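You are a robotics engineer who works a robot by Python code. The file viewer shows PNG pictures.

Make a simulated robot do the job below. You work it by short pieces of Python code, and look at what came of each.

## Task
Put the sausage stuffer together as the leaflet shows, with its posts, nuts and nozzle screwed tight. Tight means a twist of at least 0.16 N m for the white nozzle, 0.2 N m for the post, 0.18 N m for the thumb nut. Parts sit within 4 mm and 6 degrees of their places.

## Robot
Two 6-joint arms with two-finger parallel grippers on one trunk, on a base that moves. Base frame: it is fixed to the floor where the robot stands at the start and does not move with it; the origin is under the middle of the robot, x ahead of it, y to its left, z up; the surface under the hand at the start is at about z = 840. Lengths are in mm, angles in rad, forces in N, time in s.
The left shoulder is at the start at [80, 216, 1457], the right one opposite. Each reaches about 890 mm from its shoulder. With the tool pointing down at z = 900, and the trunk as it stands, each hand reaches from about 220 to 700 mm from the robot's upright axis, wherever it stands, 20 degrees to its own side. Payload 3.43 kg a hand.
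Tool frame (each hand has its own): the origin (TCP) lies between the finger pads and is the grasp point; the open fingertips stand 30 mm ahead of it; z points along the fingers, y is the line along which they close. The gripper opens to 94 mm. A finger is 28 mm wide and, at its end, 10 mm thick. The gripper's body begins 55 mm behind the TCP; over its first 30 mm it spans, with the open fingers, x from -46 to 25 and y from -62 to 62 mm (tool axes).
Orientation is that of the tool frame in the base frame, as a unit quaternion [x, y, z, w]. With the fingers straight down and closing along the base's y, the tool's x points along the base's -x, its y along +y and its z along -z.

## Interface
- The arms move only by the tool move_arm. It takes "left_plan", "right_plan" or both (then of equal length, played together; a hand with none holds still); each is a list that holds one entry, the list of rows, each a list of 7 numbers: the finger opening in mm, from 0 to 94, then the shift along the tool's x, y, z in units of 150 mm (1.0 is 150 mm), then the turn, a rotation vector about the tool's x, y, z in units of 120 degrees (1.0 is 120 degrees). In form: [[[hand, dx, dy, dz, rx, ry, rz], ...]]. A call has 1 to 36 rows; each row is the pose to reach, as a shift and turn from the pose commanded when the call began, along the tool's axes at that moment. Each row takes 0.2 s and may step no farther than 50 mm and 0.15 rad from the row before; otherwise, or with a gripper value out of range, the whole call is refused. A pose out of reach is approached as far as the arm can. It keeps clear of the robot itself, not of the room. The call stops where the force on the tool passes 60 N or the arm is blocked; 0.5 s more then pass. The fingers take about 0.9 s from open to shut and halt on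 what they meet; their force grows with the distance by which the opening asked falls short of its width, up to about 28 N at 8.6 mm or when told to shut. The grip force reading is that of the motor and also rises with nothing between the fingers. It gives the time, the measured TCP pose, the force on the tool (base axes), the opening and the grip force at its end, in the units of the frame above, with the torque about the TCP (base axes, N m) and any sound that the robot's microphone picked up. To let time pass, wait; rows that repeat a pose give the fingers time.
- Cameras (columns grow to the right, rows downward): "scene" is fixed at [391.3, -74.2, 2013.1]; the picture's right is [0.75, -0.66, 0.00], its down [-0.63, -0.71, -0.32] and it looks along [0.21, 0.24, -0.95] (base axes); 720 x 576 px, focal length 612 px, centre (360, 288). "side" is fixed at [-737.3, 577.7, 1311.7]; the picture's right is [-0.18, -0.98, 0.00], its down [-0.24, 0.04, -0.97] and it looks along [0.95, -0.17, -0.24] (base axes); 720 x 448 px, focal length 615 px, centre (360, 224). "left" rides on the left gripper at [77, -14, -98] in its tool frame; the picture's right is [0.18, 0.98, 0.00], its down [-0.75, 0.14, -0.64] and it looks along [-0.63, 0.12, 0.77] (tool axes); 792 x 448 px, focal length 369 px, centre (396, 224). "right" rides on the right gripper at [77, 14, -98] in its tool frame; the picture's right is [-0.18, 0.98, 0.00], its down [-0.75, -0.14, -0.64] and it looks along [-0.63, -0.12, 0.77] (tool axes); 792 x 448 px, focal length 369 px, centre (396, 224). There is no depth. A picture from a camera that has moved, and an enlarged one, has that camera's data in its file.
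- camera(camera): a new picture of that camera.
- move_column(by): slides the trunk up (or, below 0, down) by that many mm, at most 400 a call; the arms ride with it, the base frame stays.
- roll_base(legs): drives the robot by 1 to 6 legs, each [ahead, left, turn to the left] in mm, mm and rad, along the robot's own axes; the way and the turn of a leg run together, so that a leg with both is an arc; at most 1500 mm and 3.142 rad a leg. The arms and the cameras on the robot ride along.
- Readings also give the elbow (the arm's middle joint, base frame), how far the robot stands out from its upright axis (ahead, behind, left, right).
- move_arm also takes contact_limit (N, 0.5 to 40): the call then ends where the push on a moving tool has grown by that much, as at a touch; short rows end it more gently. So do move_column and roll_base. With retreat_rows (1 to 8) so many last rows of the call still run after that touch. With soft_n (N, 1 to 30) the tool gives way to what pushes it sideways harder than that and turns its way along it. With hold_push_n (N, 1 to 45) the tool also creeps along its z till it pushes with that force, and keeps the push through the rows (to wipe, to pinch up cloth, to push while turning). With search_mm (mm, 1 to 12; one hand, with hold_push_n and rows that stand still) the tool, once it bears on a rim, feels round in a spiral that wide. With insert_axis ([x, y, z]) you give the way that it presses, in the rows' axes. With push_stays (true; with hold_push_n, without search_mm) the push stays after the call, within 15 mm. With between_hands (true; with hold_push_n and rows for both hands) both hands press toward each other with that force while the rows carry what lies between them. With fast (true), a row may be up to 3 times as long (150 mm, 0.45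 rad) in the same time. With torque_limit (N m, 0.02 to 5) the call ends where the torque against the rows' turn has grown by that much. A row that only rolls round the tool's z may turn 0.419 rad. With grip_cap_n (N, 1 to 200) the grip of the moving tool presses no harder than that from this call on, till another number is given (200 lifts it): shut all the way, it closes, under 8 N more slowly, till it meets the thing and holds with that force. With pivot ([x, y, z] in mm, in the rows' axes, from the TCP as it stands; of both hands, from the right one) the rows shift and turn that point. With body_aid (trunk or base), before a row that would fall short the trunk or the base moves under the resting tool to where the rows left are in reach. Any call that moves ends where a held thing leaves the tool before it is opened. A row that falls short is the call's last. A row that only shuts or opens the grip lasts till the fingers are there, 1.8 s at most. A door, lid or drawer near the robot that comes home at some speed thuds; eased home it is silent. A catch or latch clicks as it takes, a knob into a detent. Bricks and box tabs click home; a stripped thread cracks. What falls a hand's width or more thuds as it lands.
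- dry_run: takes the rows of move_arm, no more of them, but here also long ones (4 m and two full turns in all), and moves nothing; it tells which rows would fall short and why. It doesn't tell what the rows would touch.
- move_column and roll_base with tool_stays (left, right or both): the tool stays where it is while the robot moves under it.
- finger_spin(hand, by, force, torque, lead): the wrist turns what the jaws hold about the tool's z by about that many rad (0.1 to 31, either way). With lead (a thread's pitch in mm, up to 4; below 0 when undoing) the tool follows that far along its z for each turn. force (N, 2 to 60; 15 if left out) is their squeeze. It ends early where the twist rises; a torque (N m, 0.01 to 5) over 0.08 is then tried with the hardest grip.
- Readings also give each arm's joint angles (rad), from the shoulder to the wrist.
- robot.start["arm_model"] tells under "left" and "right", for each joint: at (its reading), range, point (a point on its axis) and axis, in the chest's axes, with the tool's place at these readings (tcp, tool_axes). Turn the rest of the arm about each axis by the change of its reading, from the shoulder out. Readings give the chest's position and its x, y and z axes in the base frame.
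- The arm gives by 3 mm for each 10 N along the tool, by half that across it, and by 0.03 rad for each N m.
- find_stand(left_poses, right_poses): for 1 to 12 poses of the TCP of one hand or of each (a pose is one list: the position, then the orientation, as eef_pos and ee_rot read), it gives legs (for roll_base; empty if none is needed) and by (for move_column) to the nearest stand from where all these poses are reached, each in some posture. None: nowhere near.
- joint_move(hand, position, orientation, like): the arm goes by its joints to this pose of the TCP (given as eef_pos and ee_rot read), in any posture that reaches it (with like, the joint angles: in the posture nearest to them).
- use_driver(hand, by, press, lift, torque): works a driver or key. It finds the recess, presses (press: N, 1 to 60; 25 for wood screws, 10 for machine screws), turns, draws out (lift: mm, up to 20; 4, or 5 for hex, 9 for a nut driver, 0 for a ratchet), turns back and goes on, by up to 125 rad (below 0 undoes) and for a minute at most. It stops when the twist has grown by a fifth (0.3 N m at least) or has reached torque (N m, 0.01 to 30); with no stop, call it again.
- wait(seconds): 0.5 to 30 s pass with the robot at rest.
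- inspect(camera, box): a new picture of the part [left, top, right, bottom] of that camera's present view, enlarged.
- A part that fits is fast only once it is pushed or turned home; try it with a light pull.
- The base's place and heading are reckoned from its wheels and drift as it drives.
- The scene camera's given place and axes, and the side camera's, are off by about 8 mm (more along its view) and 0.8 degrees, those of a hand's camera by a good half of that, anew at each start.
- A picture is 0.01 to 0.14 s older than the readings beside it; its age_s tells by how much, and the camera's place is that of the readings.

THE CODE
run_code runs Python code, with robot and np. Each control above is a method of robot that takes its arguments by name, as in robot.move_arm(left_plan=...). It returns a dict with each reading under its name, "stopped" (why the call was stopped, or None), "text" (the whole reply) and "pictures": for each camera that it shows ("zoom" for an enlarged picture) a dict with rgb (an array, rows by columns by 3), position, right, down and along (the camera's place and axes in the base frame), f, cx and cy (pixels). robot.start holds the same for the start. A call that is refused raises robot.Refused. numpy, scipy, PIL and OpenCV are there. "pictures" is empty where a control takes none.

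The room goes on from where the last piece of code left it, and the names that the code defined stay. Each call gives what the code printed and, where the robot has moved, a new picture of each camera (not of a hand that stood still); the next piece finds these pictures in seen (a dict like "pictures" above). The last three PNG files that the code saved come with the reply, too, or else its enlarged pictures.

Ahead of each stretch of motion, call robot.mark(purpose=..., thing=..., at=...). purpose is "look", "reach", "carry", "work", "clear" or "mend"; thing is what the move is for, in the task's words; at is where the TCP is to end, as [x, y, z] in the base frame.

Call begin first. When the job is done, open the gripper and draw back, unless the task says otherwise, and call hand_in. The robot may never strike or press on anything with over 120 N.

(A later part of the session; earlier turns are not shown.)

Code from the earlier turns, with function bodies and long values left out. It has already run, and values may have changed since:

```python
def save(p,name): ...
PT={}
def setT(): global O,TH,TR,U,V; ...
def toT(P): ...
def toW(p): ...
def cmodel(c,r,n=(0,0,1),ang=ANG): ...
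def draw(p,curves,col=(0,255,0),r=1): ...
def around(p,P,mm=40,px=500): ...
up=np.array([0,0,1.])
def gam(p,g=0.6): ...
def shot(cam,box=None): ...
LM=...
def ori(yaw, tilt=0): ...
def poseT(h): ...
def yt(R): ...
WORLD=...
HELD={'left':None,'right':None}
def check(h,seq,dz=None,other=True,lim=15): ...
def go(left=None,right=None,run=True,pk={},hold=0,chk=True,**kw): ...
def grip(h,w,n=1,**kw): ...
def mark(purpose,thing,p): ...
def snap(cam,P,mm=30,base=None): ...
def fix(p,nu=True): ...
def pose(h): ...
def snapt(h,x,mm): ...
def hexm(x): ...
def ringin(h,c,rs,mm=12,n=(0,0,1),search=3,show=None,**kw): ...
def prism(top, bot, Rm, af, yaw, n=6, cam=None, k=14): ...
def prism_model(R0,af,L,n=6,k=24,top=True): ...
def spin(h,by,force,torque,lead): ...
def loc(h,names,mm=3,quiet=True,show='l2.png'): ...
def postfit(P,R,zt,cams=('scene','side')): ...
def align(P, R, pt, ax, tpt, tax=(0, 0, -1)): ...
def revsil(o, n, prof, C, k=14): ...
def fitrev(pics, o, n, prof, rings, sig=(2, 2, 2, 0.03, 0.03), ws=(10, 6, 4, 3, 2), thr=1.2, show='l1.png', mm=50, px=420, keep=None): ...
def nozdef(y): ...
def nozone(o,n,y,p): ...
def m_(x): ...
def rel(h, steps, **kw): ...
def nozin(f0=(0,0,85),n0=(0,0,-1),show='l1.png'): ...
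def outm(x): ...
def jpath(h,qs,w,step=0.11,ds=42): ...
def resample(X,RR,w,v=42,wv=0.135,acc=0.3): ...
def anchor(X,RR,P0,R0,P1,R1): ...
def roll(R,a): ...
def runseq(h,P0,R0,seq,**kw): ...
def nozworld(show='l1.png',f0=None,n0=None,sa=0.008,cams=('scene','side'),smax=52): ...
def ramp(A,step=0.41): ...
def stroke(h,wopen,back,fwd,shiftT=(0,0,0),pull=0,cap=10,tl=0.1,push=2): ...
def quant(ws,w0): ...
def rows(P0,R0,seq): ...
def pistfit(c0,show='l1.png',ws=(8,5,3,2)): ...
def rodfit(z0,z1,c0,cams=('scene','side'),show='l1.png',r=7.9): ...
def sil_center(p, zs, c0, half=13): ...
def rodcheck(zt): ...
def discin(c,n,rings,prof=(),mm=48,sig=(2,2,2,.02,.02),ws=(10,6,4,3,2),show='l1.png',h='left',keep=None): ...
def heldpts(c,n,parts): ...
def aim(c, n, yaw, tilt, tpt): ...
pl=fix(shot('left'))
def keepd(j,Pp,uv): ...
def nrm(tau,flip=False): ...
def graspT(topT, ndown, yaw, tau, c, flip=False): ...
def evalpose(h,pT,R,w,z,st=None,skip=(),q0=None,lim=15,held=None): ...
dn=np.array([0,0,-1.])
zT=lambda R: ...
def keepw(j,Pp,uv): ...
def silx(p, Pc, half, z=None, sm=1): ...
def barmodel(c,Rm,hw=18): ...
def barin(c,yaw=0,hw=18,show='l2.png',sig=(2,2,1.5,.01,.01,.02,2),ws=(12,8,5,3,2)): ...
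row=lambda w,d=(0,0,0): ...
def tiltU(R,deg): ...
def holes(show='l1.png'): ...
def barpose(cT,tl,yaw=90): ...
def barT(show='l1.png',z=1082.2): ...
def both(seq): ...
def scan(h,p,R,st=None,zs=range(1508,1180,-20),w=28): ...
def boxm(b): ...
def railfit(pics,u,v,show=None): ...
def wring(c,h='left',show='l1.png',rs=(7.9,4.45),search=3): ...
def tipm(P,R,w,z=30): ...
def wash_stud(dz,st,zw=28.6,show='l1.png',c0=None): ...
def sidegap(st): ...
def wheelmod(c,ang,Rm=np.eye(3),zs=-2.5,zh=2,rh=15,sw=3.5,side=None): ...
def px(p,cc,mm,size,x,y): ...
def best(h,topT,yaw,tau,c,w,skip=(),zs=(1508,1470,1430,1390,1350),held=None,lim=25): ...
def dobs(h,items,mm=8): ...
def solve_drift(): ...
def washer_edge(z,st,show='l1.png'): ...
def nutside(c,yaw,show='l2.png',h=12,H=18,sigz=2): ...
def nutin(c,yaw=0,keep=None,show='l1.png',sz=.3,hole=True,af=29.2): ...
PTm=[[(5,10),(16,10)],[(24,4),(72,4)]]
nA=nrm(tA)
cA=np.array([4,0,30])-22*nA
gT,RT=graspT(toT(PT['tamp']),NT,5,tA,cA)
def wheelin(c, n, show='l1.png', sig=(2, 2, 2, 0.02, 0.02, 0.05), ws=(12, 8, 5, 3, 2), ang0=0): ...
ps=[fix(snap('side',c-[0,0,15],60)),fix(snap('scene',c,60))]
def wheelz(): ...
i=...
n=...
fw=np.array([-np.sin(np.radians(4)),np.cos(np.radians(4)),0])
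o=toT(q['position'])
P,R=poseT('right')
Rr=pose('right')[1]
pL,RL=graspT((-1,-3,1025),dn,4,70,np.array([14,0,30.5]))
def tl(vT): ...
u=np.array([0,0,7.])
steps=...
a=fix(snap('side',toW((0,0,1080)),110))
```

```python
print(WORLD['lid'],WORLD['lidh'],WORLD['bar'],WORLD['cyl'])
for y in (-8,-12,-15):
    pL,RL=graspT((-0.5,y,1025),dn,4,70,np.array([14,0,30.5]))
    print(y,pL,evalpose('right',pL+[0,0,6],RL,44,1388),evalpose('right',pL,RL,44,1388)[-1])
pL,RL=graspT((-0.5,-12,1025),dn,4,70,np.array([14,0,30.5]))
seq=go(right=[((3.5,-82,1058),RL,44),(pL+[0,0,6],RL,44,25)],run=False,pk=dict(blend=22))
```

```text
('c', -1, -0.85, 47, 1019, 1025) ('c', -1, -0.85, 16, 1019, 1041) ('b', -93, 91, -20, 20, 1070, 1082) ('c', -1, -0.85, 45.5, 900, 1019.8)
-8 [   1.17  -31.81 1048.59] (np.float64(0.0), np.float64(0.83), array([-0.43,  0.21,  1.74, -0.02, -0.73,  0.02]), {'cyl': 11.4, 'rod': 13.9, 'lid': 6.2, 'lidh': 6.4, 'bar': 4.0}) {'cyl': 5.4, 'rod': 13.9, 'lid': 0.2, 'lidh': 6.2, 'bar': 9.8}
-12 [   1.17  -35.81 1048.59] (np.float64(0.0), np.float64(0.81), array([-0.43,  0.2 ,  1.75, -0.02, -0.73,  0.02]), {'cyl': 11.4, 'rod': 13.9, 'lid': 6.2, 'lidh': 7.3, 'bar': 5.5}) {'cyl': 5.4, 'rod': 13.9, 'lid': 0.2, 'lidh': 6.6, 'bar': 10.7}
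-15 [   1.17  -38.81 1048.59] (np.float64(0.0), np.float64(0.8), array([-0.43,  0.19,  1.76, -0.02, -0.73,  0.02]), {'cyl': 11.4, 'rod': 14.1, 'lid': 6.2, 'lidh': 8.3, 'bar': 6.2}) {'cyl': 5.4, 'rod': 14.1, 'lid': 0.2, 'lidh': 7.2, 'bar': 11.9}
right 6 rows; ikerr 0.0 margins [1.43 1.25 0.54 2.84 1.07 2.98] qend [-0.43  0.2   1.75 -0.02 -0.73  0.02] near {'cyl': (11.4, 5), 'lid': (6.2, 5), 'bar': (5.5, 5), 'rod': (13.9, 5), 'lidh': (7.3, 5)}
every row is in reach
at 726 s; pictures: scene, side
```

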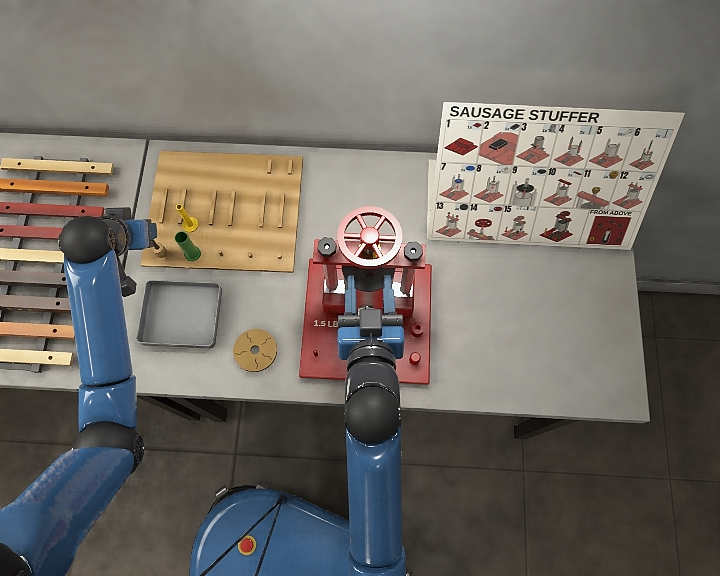

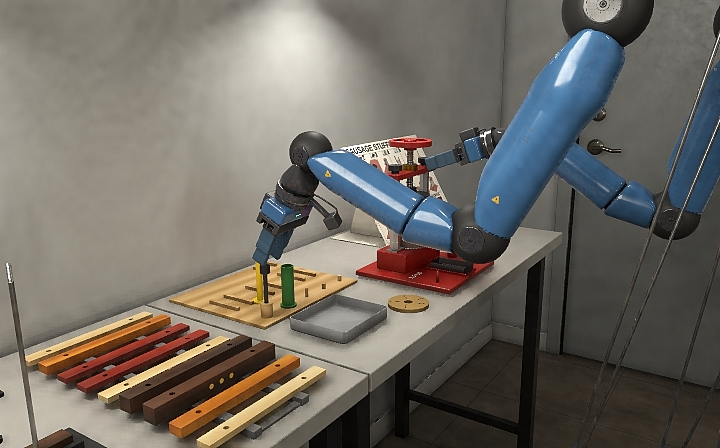

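```python
mark('reach','lid',pL)
r=go(right=[((3.5,-82,1058),RL,45),(pL+[0,0,6.5],RL,45,25)],pk=dict(blend=22))
a=fix(snap('side',toW((0,0,1050)),70)); save(a,'l1.png')
```

```text
right 6 rows; ikerr 0.0 margins [1.43 1.25 0.54 2.84 1.07 2.98] qend [-0.43  0.2   1.75 -0.02 -0.73  0.02] near {'cyl': (11.9, 5), 'lid': (6.7, 5), 'bar': (5.1, 5), 'lidh': (7.8, 5), 'rod': (14.4, 5)}
t 727.9 stopped None chest z 1388.1 ["right joints allow a turn about the tool's z of: [2.967, -2.967]"]
  right [   3.15  -33.74 1056.8 ] ytr [ 3.92 70.1  -0.11] F [ 0.92  0.35 -0.6 ] M [0.   0.01 0.  ] w 45.4 gf 0.2 q [-0.43  0.21  1.74 -0.01 -0.73  0.01]
at 728 s; pictures: scene, right, side, l1.png
```

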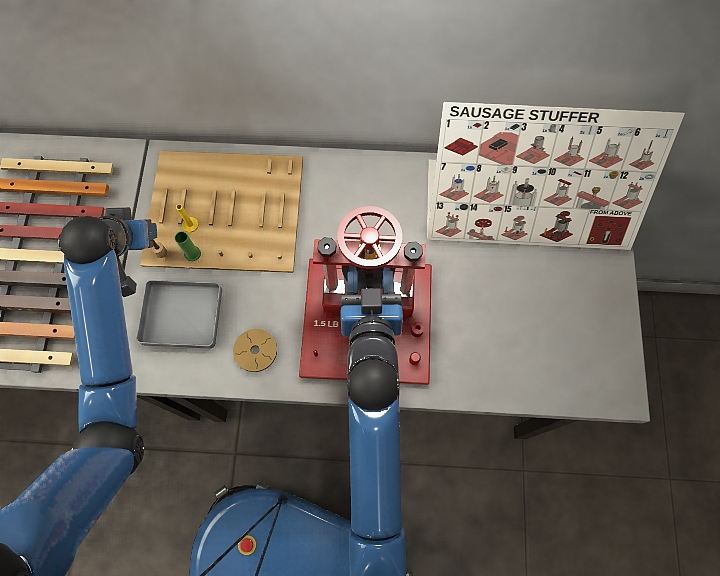

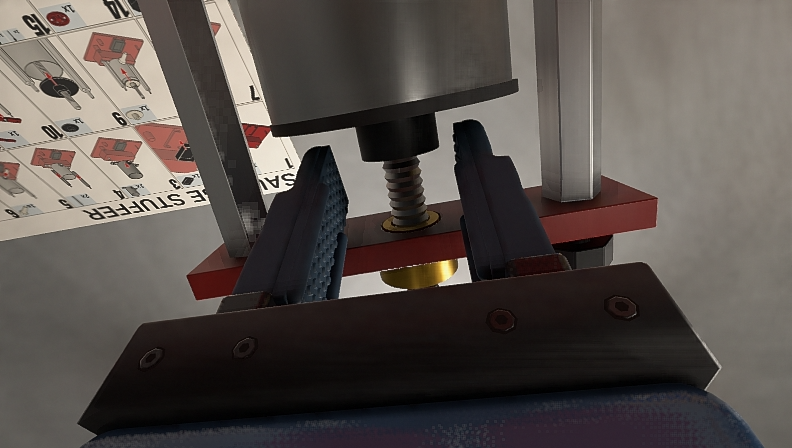

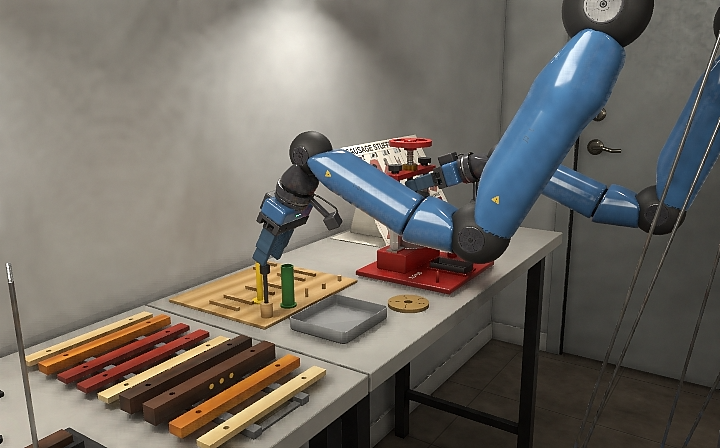

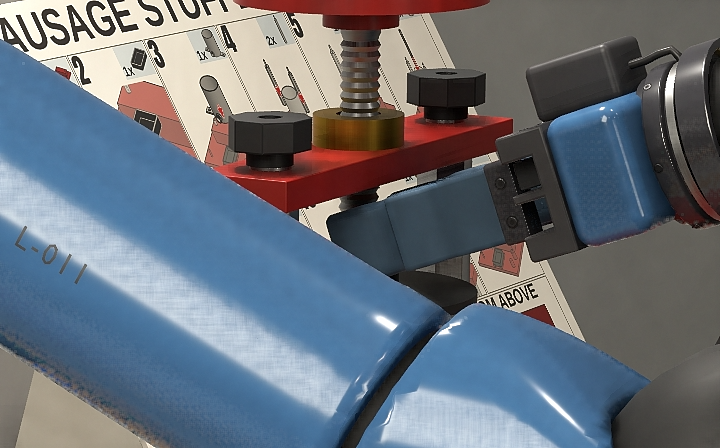

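```python
Rr=pose('right')[1]; P,R=poseT('right')
mark('work','lid',P+[0,0,-8])
r=rel('right',[(45,*tl([0,0,-z])) for z in (3,6,8,10,12,14,15.5,17)],contact_limit=13)
save(snapt('right',(10,0,35),55),'l1.png')
```

```text
t 730.3 stopped stopped in row 8 (right hand): the force on the tool changed by as much as was asked; the commanded pose now lies on the row's line, as far along as the tool got chest z 1388.0 ["right joints allow a turn about the tool's z of: [2.967, -2.967]", "stopped in row 8 (right hand): the force on the tool changed by as much as was asked; the commanded pose now lies on the row's line, as far along as the tool got"]
  right [   2.02  -33.44 1048.4 ] ytr [ 3.91 70.88 -0.01] F [ 0.14 -0.14  1.7 ] M [0.06 0.01 0.04] w 45.4 gf 0.1 q [-0.43  0.2   1.73 -0.02 -0.69  0.02]
at 730 s; pictures: scene, right, side, l1.png
```

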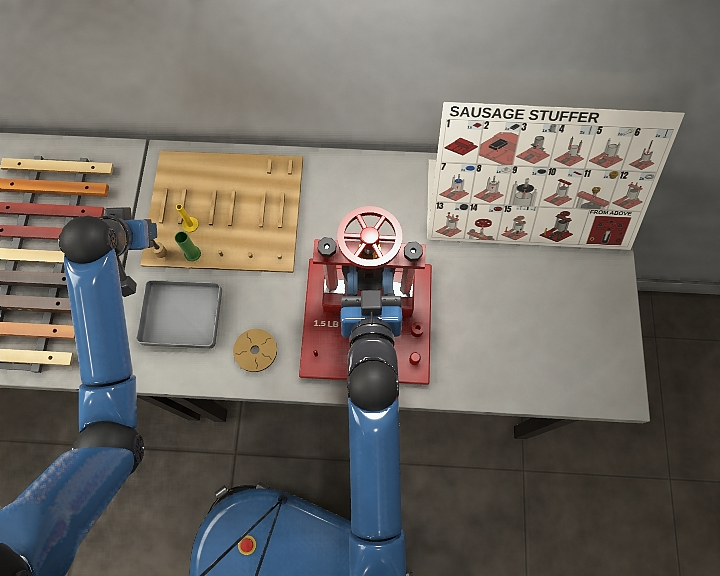

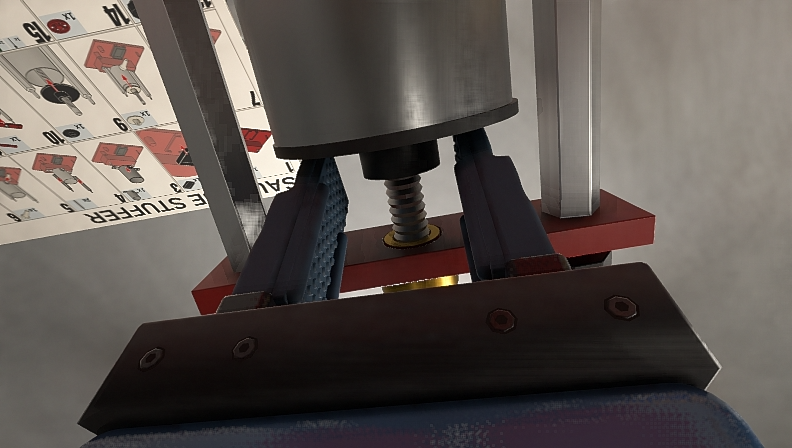

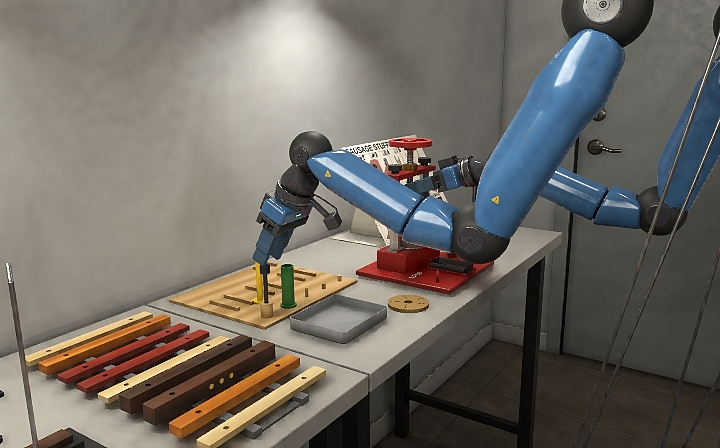

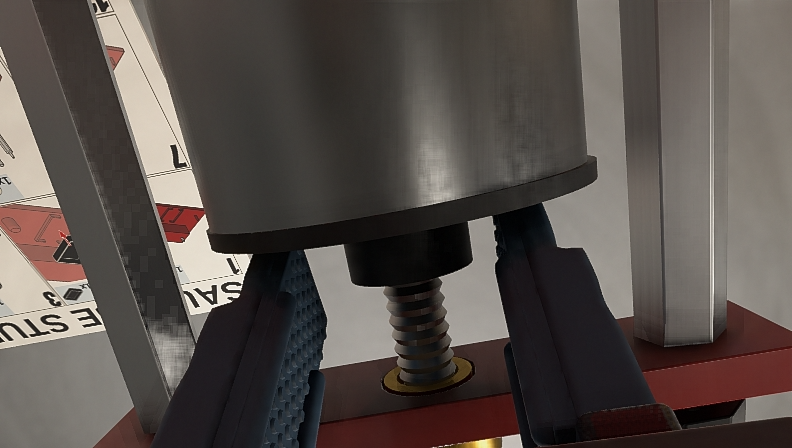

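```python
print(PT['tamp'],toT(PT['tamp']), LM.get('tamp'), gT, yt(RT), cA, nA)
b=shot('left'); save(b,'l3.png')
Pm,Rm=loc('left',['yel','grn','tamp'])
pl=fix(snap('left',PT['tamp']+[0,0,-35],50)); ps=fix(snap('side',PT['tamp']+[0,0,-35],55)); pc=fix(snap('scene',PT['tamp']+[0,0,-35],55))
o,n,i=fitrev([pl,ps,pc],PT['tamp'],dn,PTm,[(17,10,1)],mm=50,px=450); print(toT(o),n@TR,i)
```

```text
[395.36 551.03 951.09] [-431.55   73.62  951.09] None [-430.67   63.14  957.51] [ 5.   27.72 -0.37] [-6.33  0.   10.58] [0.47 0.   0.88]
Traceback (most recent call last):
  File "code217", line 3, in <module>
    Pm,Rm=loc('left',['yel','grn','tamp'])
          ~~~^^^^^^^^^^^^^^^^^^^^^^^^^^^^^
  File "code59", line 7, in loc
    p=snap(h,PT[n],max(LM[n])+mm+8,b); f=fix(p); uv,i,Pp=find_rings(f,PT[n],LM[n],LN.get(n,(0,0,1)),mm); ok=i['inl']>0.6 and i['n']>60
                       ~~^^^
KeyError: 'tamp'
at 730 s; pictures: l3.png
```

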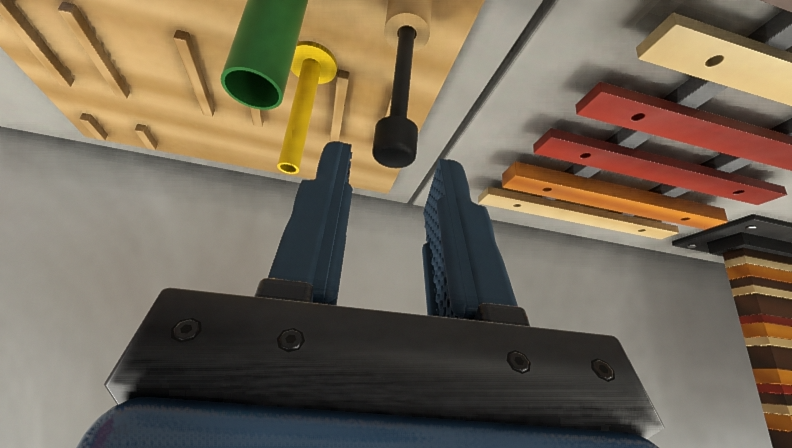

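```python
Pm,Rm=loc('left',['yel','grn'])
pl=fix(snap('left',PT['tamp']+[0,0,-35],50)); ps=fix(snap('side',PT['tamp']+[0,0,-35],55)); pc=fix(snap('scene',PT['tamp']+[0,0,-35],55))
o,n,i=fitrev([pl,ps],PT['tamp'],dn,PTm,[(17,10,1)],mm=50,px=450); print(toT(o),n@TR,i)
print(LM['grn'],LM['yel'],LM['sock'],LM['gpeg'],LM.get('ypeg'),toT(PT['sock']),toT(PT['gpeg']),toT(PT['ypeg']))
print({k:WORLD[k] for k in('tamp','grn','grnf','yel','yelf','sock','gpeg','ypeg','nozzle','block','tray','ears','postR','nutR','bar')})
```

```text
loc ['yel', 'grn'] err mm [-0.1 -0.   0.1  0. ] -> [-428.86   53.96  990.9 ] [ 4.66 27.86 -0.4 ]
[-431.32   73.44  951.77] [ 0. -0. -1.] {'n': 172, 'inl': 0.91, 'med': 0.33}
[11.5, 13.0] [4.7, 6.2] [12, 5.1] [7.8] None [ 97.9  -68.13 882.  ] [  94.78 -125.13  880.51] [ -94.9  -124.32  879.76]
{'tamp': ('c', -429.7, 73.3, 12, 845, 951), 'grn': ('c', np.float64(-366.1309455761243), np.float64(74.03429130582344), 13, 845, 932), 'grnf': ('c', -365, 73, 18, 845, 850), 'yel': ('c', np.float64(-379.94217818555586), np.float64(138.23992013238615), 6.5, 845, 931), 'yelf': ('c', -378, 137, 17, 845, 849), 'sock': ('c', 98, -68, 12, 854, 883), 'gpeg': ('c', 95, -125, 11, 854, 882), 'ypeg': ('c', -95, -125, 4, 854, 881), 'nozzle': ('b', -11, 9, -135, -80, 912, 932), 'block': ('b', -87, 87, -39, 39, 854, 900), 'tray': ('b', -25, 25, -158, -68, 854, 872.3), 'ears': ('b', -85, 85, -14, 14, 900, 904), 'postR': ('c', 70, 0, 11.6, 904, 1070), 'nutR': ('c', 70, 0, 16, 1082, 1101.5), 'bar': ('b', -93, 91, -20, 20, 1070, 1082)}
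at 730 s; pictures: l2.png, l1.png
```

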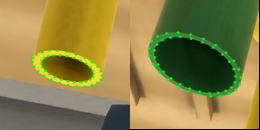

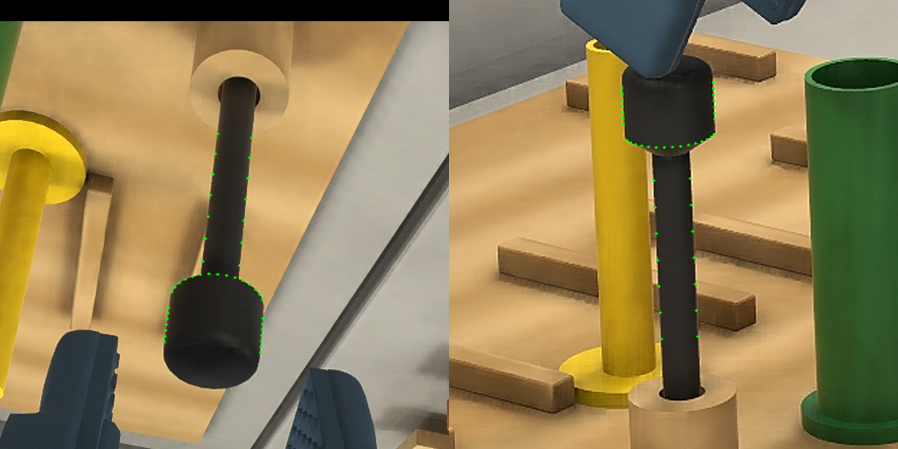

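```python
PT['tamp']=o.copy(); tT=toT(o)
gT,RT=graspT(tT,dn,4.7,28,cA); print(gT,yt(RT))
Rp=ori(-25,45)
for p in [(300,-230,1090),(330,-220,1100)]:
    print(evalpose('right',p,Rp,45,1388))
P,R=poseT('right')
wr=[(P+[0,-6,7],None,45,20),((9,-125,1058),None,45),((310,-235,1090),Rp,45)]
wl=[(gT,RT,34)]
seq=go(left=wl,right=wr,run=False,pk=dict(blend=40)); both(seq)
pS,RS=aim(cA,nA,0,28,np.array([97.9,-68.1,995.]))
print(pS,evalpose('left',pS,RS,20,1388,lim=30),evalpose('left',pS-[0,0,36],RS,34,1388,lim=30))
```

```text
[-430.45   62.92  958.13] [ 4.7 28.   0. ]
(np.float64(0.0), np.float64(0.36), array([ 0.24,  0.15,  2.21,  0.11, -1.58, -0.11]), {})
(np.float64(0.0), np.float64(0.41), array([ 0.29,  0.23,  2.14,  0.15, -1.59, -0.14]), {})
left 13 rows; ikerr 0.0 margins [1.37 1.5  0.88 2.83 0.45 2.95] qend [ 0.49  0.35  1.59  0.03 -1.45 -0.06] near {'tamp': (3.4, 11)}
right 13 rows; ikerr 0.0 margins [1.44 1.1  0.32 2.73 0.42 2.87] qend [ 0.27  0.15  2.21  0.13 -1.58 -0.13] near {'cyl': (10.1, 0), 'rod': (14.4, 0), 'lid': (4.9, 0), 'lidh': (8.1, 0), 'bar': (7.3, 0)}
every row is in reach
arm gap [284, 283, 284, 294, 301, 301, 301, 301, 301, 301, 301, 301, 301]
[  97.9   -78.65 1001.37] (np.float64(0.0), np.float64(0.42), array([-0.61,  0.63,  1.26, -0.39, -1.59,  0.89]), {}) (np.float64(0.0), np.float64(0.51), array([-0.61,  0.61,  1.18, -0.39, -1.5 ,  0.92]), {})
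at 730 s; pictures: scene, side
```

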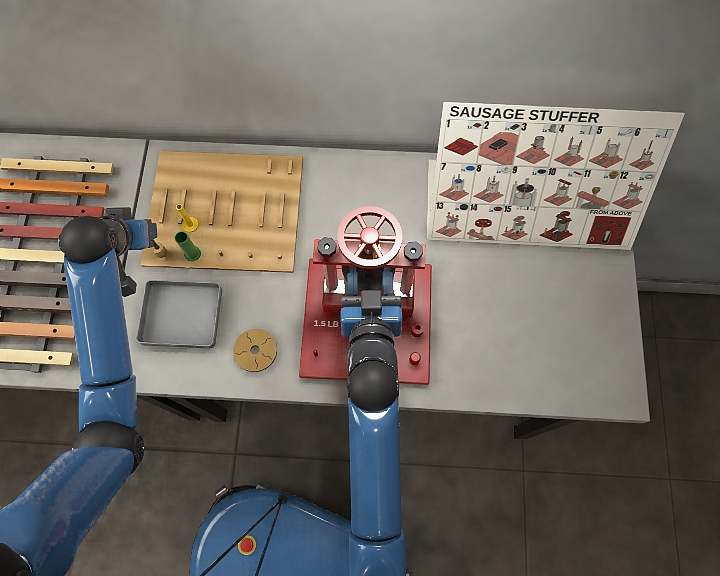

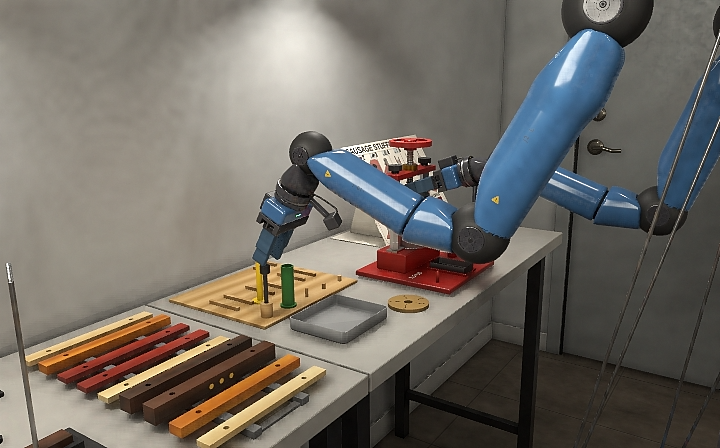

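```python
mark('reach','tamper',gT)
r=go(left=wl,right=wr,pk=dict(blend=40))
Pm,Rm=loc('left',['yel','grn'])
c1,n1=discin(cA,nA,[(17,10,1)],PTm,mm=50)
```

```text
left 13 rows; ikerr 0.0 margins [1.37 1.5  0.88 2.83 0.45 2.95] qend [ 0.49  0.35  1.59  0.03 -1.45 -0.06] near {'tamp': (3.4, 11)}
right 13 rows; ikerr 0.0 margins [1.44 1.1  0.32 2.73 0.42 2.87] qend [ 0.27  0.15  2.21  0.13 -1.58 -0.13] near {'cyl': (10.1, 0), 'rod': (14.4, 0), 'lid': (4.9, 0), 'lidh': (8.1, 0), 'bar': (7.3, 0)}
t 733.2 stopped None chest z 1388.1 ["left joints allow a turn about the tool's z of: [2.793, -2.967]", "right joints allow a turn about the tool's z of: [3.142, -2.793]"]
  left [-430.81   61.92  959.4 ] ytr [ 4.65 27.95  0.12] F [ 0.    0.14 -0.6 ] M [-0.01  0.02  0.01] w 33.8 gf 0.0 q [ 0.49  0.35  1.59  0.03 -1.45 -0.06]
  right [ 313.8  -233.95 1093.3 ] ytr [-24.69  44.26  -0.53] F [0.29 0.99 0.1 ] M [0.04 0.01 0.01] w 45.4 gf 0.0 q [ 0.28  0.17  2.2   0.13 -1.61 -0.14]
loc ['yel', 'grn'] err mm [ 0. -0.  0.  0.] -> [-430.31   62.76  958.17] [ 4.58 27.89  0.07]
in tool [-7.28  0.13 11.8 ] axis [0.473, -0.002, 0.881] {'n': 86, 'inl': 0.99, 'med': 0.17}
at 733 s; pictures: scene, right, left, side, l2.png, l1.png
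```

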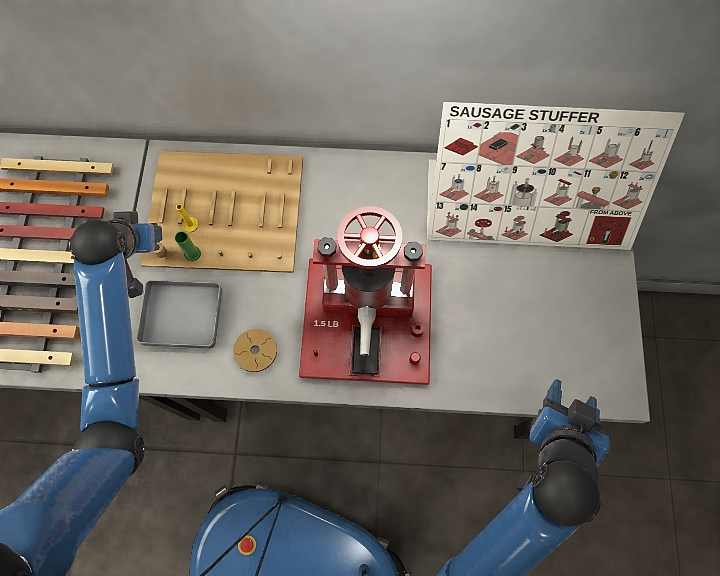

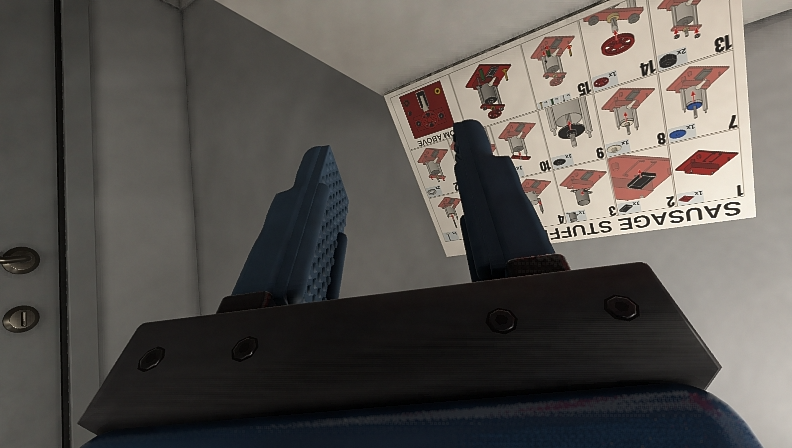

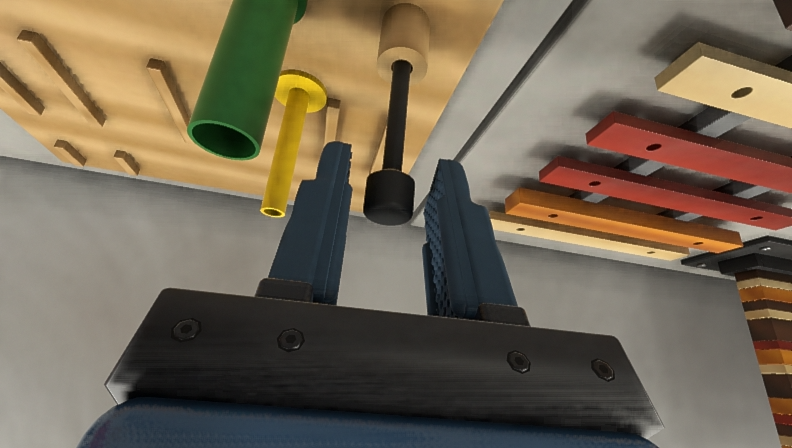

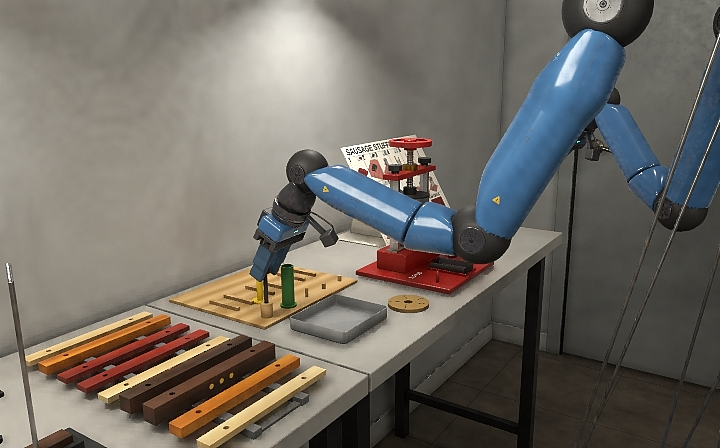

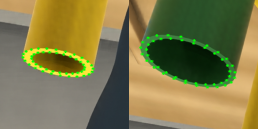

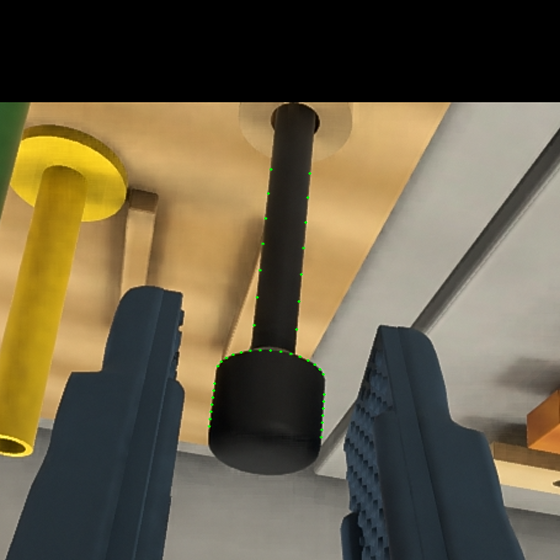

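```python
r=grip('left',8,grip_cap_n=7)
r=grip('left',8,grip_cap_n=22)
c1,n1=discin(cA,nA,[(17,10,1)],PTm,mm=50)
```

```text
t 735.0 stopped None chest z 1388.1 ["left joints allow a turn about the tool's z of: [2.793, -2.967]"]
  left [-430.53   61.49  958.9 ] ytr [ 4.62 27.9   0.02] F [-0.15 -0.71  1.  ] M [ 0.04  0.01 -0.02] w 18.8 gf 6.9 q [ 0.49  0.35  1.59  0.03 -1.45 -0.06]
t 735.3 stopped None chest z 1388.1 ["left joints allow a turn about the tool's z of: [2.793, -2.967]"]
  left [-430.53   61.49  958.9 ] ytr [ 4.62 27.9   0.02] F [ 0.21 -0.5   1.8 ] M [ 0.    0.01 -0.01] w 18.5 gf 21.2 q [ 0.49  0.35  1.59  0.03 -1.45 -0.06]
in tool [-7.51  0.53 11.8 ] axis [0.472, -0.007, 0.882] {'n': 86, 'inl': 0.86, 'med': 0.35}
at 735 s; pictures: scene, left, side, l1.png
```

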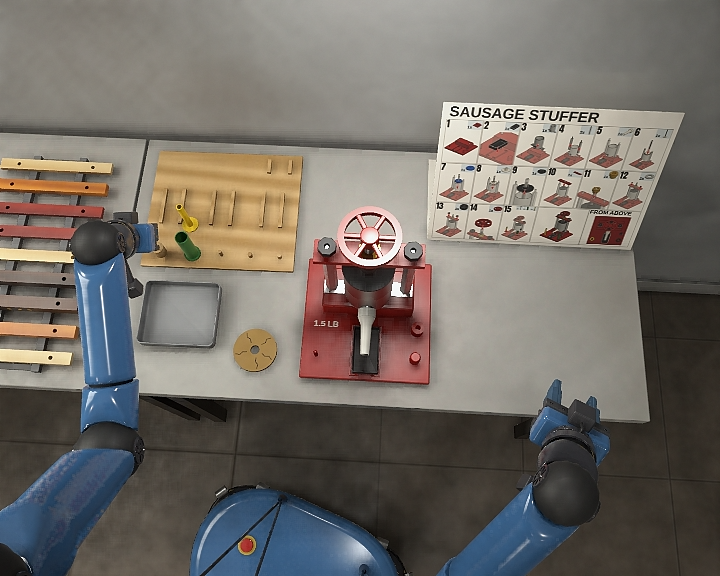

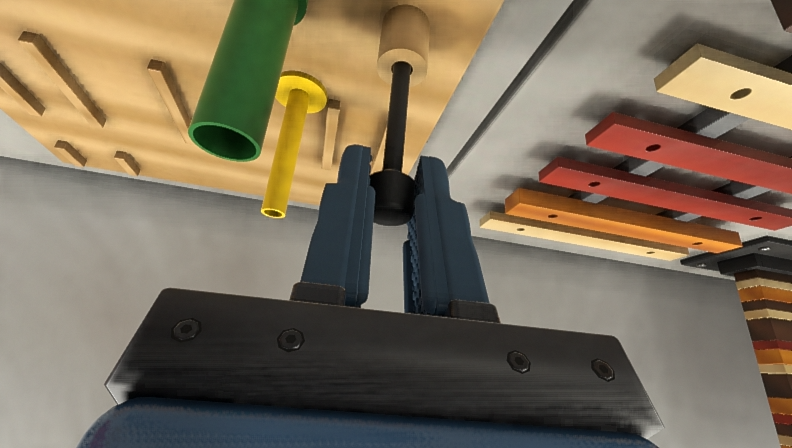

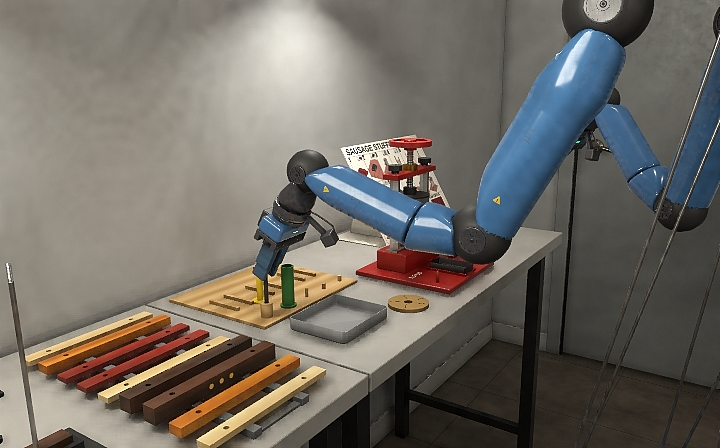

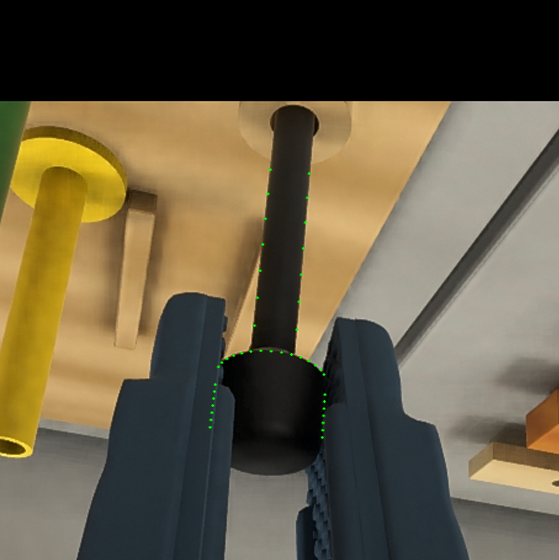

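```python
cT=np.array([-7.3,0.2,11.6]); nT=np.array([0.472,-0.003,0.882]); nT/=np.linalg.norm(nT)
WORLD.pop('tamp',None); WORLD['wsock']=('c',-431.3,73.4,12,845,875)
HELD['left']=heldpts(cT,nT,[(10,0,18),(4,18,113)])
P,R=poseT('left')
pS,RS=aim(cT,nT,0,28,np.array([97.9,-68.1,1006.])); print(pS,yt(RS))
wl=[(P+[0,0,58],None,8,16),((-385,-50,1040),None,8),((-40,-135,1080),RS,8),((92,-98,1064),RS,8),(pS,RS,8,25)]
seq=go(left=wl,run=False,pk=dict(blend=22)); print(np.array([toT(s[0]) for s in seq['left']]).round(0))
```

```text
[  98.12  -80.01 1012.78] [ 0.   28.15  0.17]
left 23 rows; ikerr 0.0 margins [1.24 1.28 0.34 2.45 0.01 2.13] qend [-0.61  0.64  1.29 -0.4  -1.62  0.88] near {'table': (6.4, 0), 'board': (-0.3, 0), 'wsock': (-8.4, 0), 'sock': (10.0, 22)}
every row is in reach
[[-430.   62.  965.]
 [-430.   62.  980.]
 [-430.   62.  995.]
 [-428.   58. 1010.]
 [-422.   42. 1020.]
 [-410.   11. 1027.]
 [-395.  -25. 1035.]
 [-369.  -54. 1042.]
 [-330.  -64. 1046.]
 [-290.  -73. 1051.]
 [-251.  -83. 1056.]
 [-212.  -93. 1060.]
 [-173. -102. 1065.]
 [-134. -112. 1069.]
 [ -95. -122. 1074.]
 [ -55. -131. 1078.]
 [ -15. -128. 1077.]
 [  23. -117. 1072.]
 [  62. -106. 1068.]
 [  88.  -97. 1059.]
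 [  95.  -89. 1038.]
 [  97.  -82. 1019.]
 [  98.  -80. 1013.]]
at 735 s; pictures: scene, side
```

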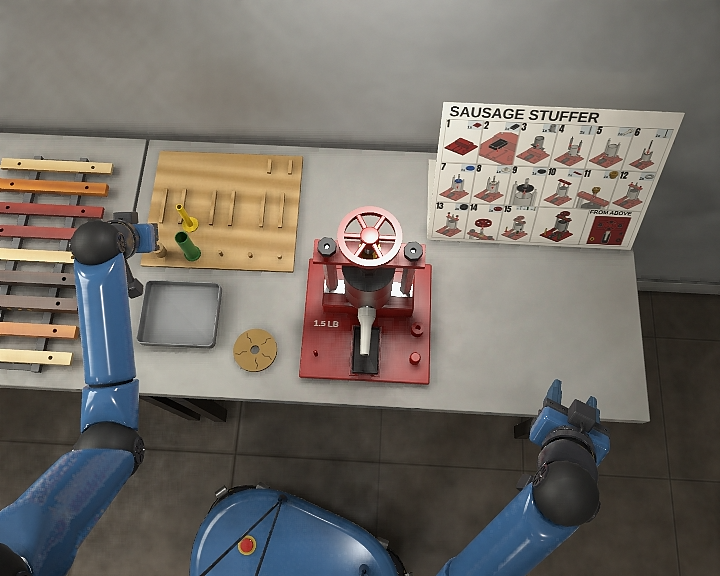

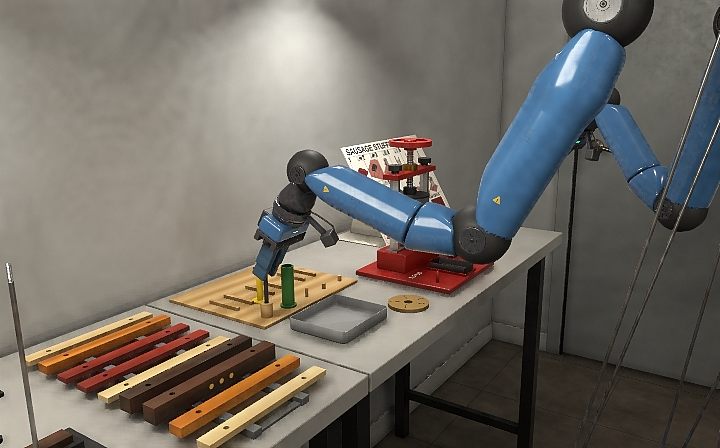

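```python
wl=[(P+[0,0,66],None,8,16),((-375,-30,1045),ori(4,33),8),((-40,-135,1078),ori(0,37),8),((92,-100,1062),ori(0,30),8),(pS,RS,8,25)]
seq=go(left=wl,run=False,pk=dict(blend=22)); 
_=check('left',seq['left'][5:],lim=40)
print(np.array([toT(s[0]) for s in seq['left']]).round(0)[:8])
```

```text
left 23 rows; ikerr 0.0 margins [1.23 1.26 0.34 2.35 0.15 2.13] qend [-0.61  0.64  1.29 -0.4  -1.62  0.88] near {'table': (6.4, 0), 'board': (-0.3, 0), 'wsock': (-8.4, 0), 'sock': (10.0, 22)}
every row is in reach
left 18 rows; ikerr 0.0 margins [1.23 1.26 0.34 2.35 0.15 2.13] qend [-0.61  0.64  1.29 -0.4  -1.62  0.88] near {'grn': (37.4, 0), 'nozzle': (22.2, 12), 'collar': (18.6, 12), 'block': (27.4, 17), 'sock': (10.0, 17), 'plate': (38.5, 17)}
[[-430.   62.  965.]
 [-430.   62.  980.]
 [-430.   62.  995.]
 [-430.   61. 1011.]
 [-425.   53. 1024.]
 [-412.   31. 1031.]
 [-392.   -2. 1038.]
 [-366.  -31. 1046.]]
at 735 s; pictures: scene, side
```

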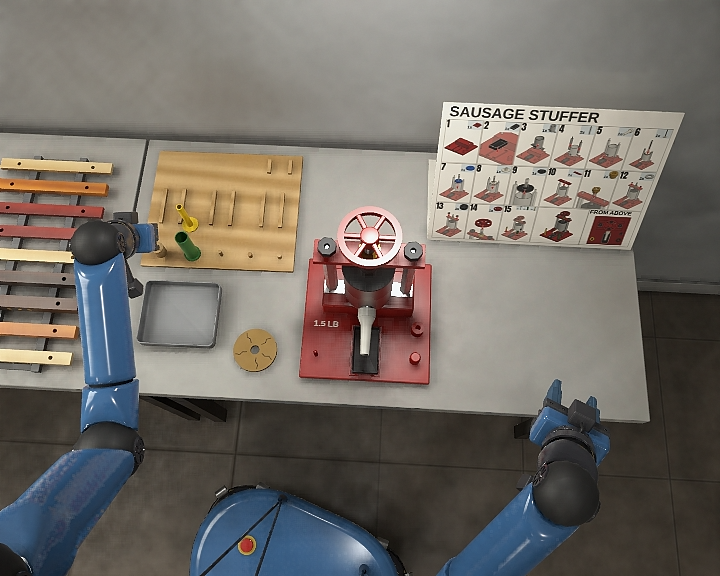

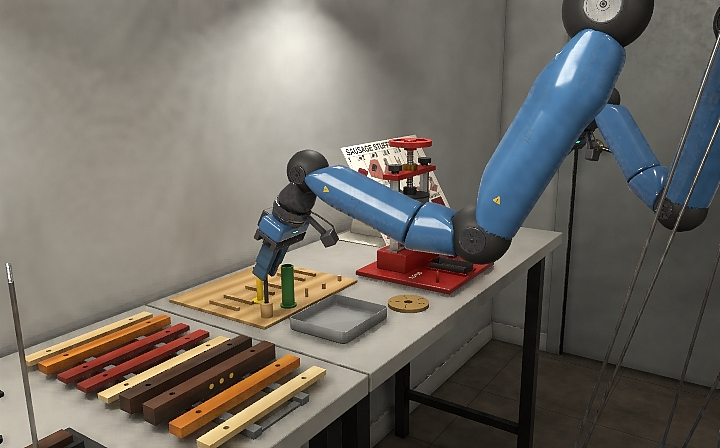

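```python
mark('carry','tamper',pS-[0,0,47])
r=go(left=wl,pk=dict(blend=22),chk=False)
Pm,Rm=loc('left',['sock','gpeg'])
save(snapt('left',cT+70*nT,60),'l1.png')
ps=fix(snap('side',toW((98,-68,930)),70)); save(ps,'l3.png')
```

```text
t 740.3 stopped None chest z 1388.1 ["left joints allow a turn about the tool's z of: [3.84, -2.094]"]
  left [  98.19  -80.03 1014.5 ] ytr [ 0.13 28.31  0.05] F [-1.06  0.5   0.2 ] M [-0.02 -0.01  0.  ] w 18.5 gf 21.0 q [-0.61  0.64  1.29 -0.4  -1.62  0.88]
loc ['sock'] err mm [-0.  0.] -> [  98.46  -79.6  1013.18] [ 0.22 28.34  0.1 ]
at 740 s; pictures: scene, left, side, l2.png, l1.png, l3.png
```

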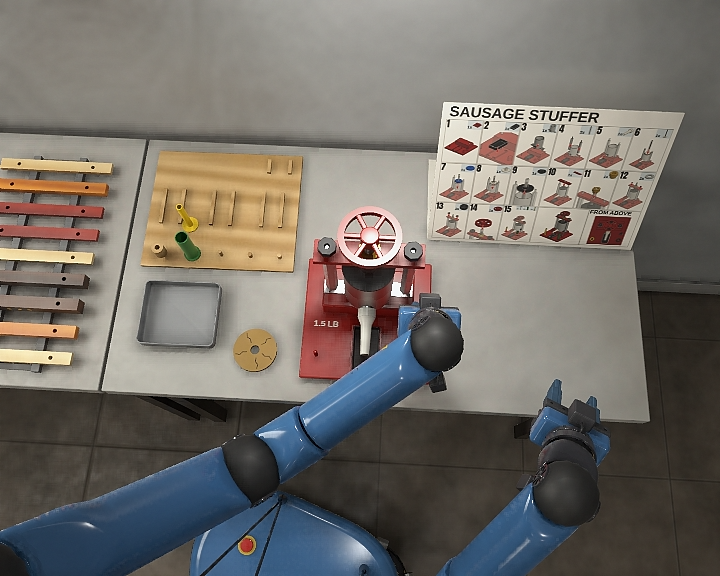

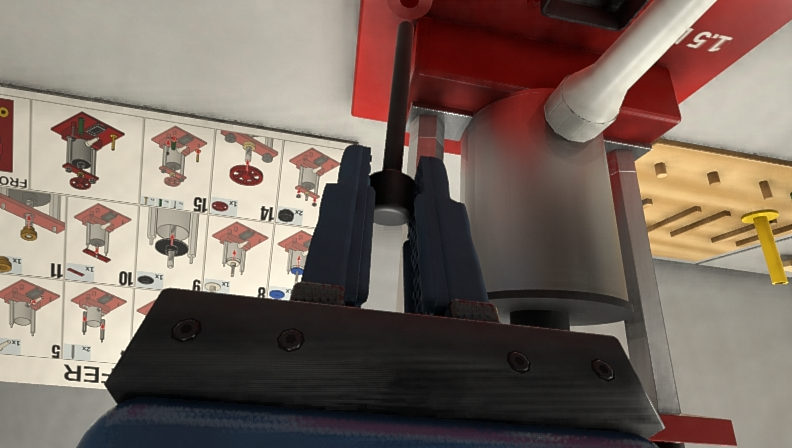

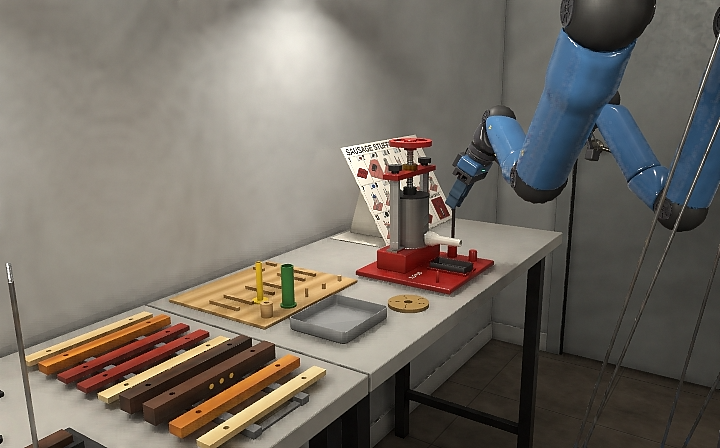

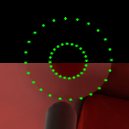

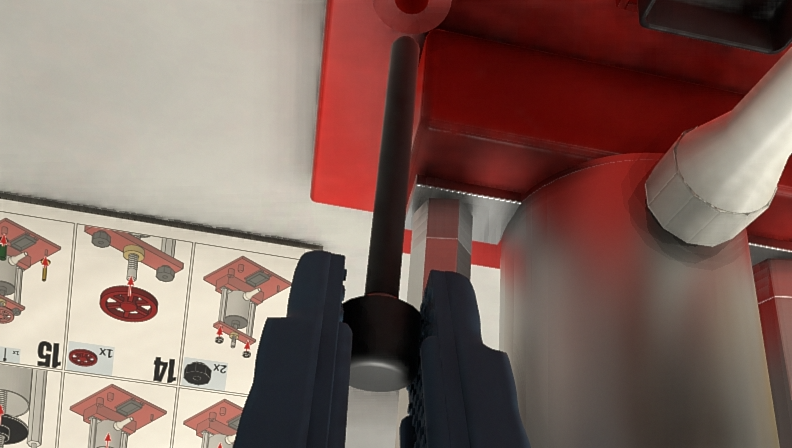

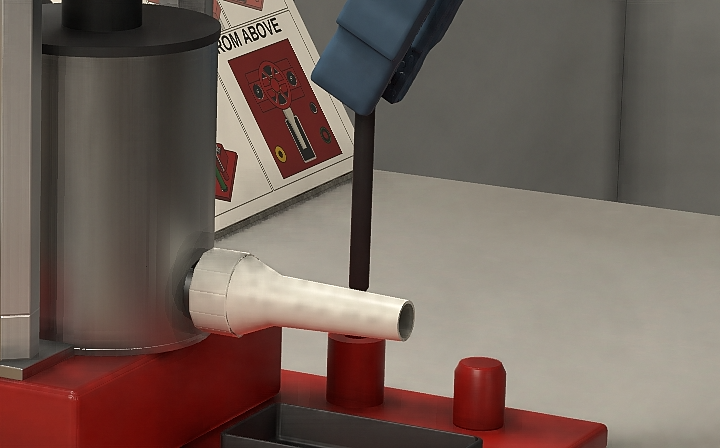

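```python
Pm,Rm=pose('left')
o0=Pm+Rm@cT; n0=Rm@nT; print('pred top',toT(o0),n0@TR)
pl=fix(snap('left',o0+70*n0,50)); ps=fix(snap('side',o0+85*n0,50))
o,n,i=fitrev([pl,ps],o0,n0,[[(36,4),(92,4)]],[],mm=50,px=450,sig=(2,2,2,.03,.03)); print(toT(o),(n@TR).round(4).tolist(),i,'tip',toT(o+105*n))
os_,ns,i=fitrev([pl,ps],PT['sock'],dn,[[(3,12),(18,12)]],[],mm=25,px=450,sig=(2,2,.01,.001,.001),show='l2.png'); print('sock',toT(os_),i)
save(gam(draw(around(pl,PT['sock']+[0,0,12],22,600),[cmodel(PT['sock'],5.1,up,np.linspace(0,6.28,30))[0],cmodel(PT['sock'],12,up,np.linspace(0,6.28,40))[0],cmodel(o+105*n,4,up,np.linspace(0,6.28,20))[0]],r=1)),'l3.png')
```

```text
pred top [  98.2   -67.67 1006.44] [ 0.  0. -1.]
[  98.32  -68.88 1006.44] [-0.0005, 0.0056, -1.0] {'n': 56, 'inl': 0.98, 'med': 0.26} tip [ 98.27 -68.29 901.44]
sock [ 98.41 -67.99 882.  ] {'n': 28, 'inl': 1.0, 'med': 0.25}
at 740 s; pictures: l1.png, l2.png, l3.png
```

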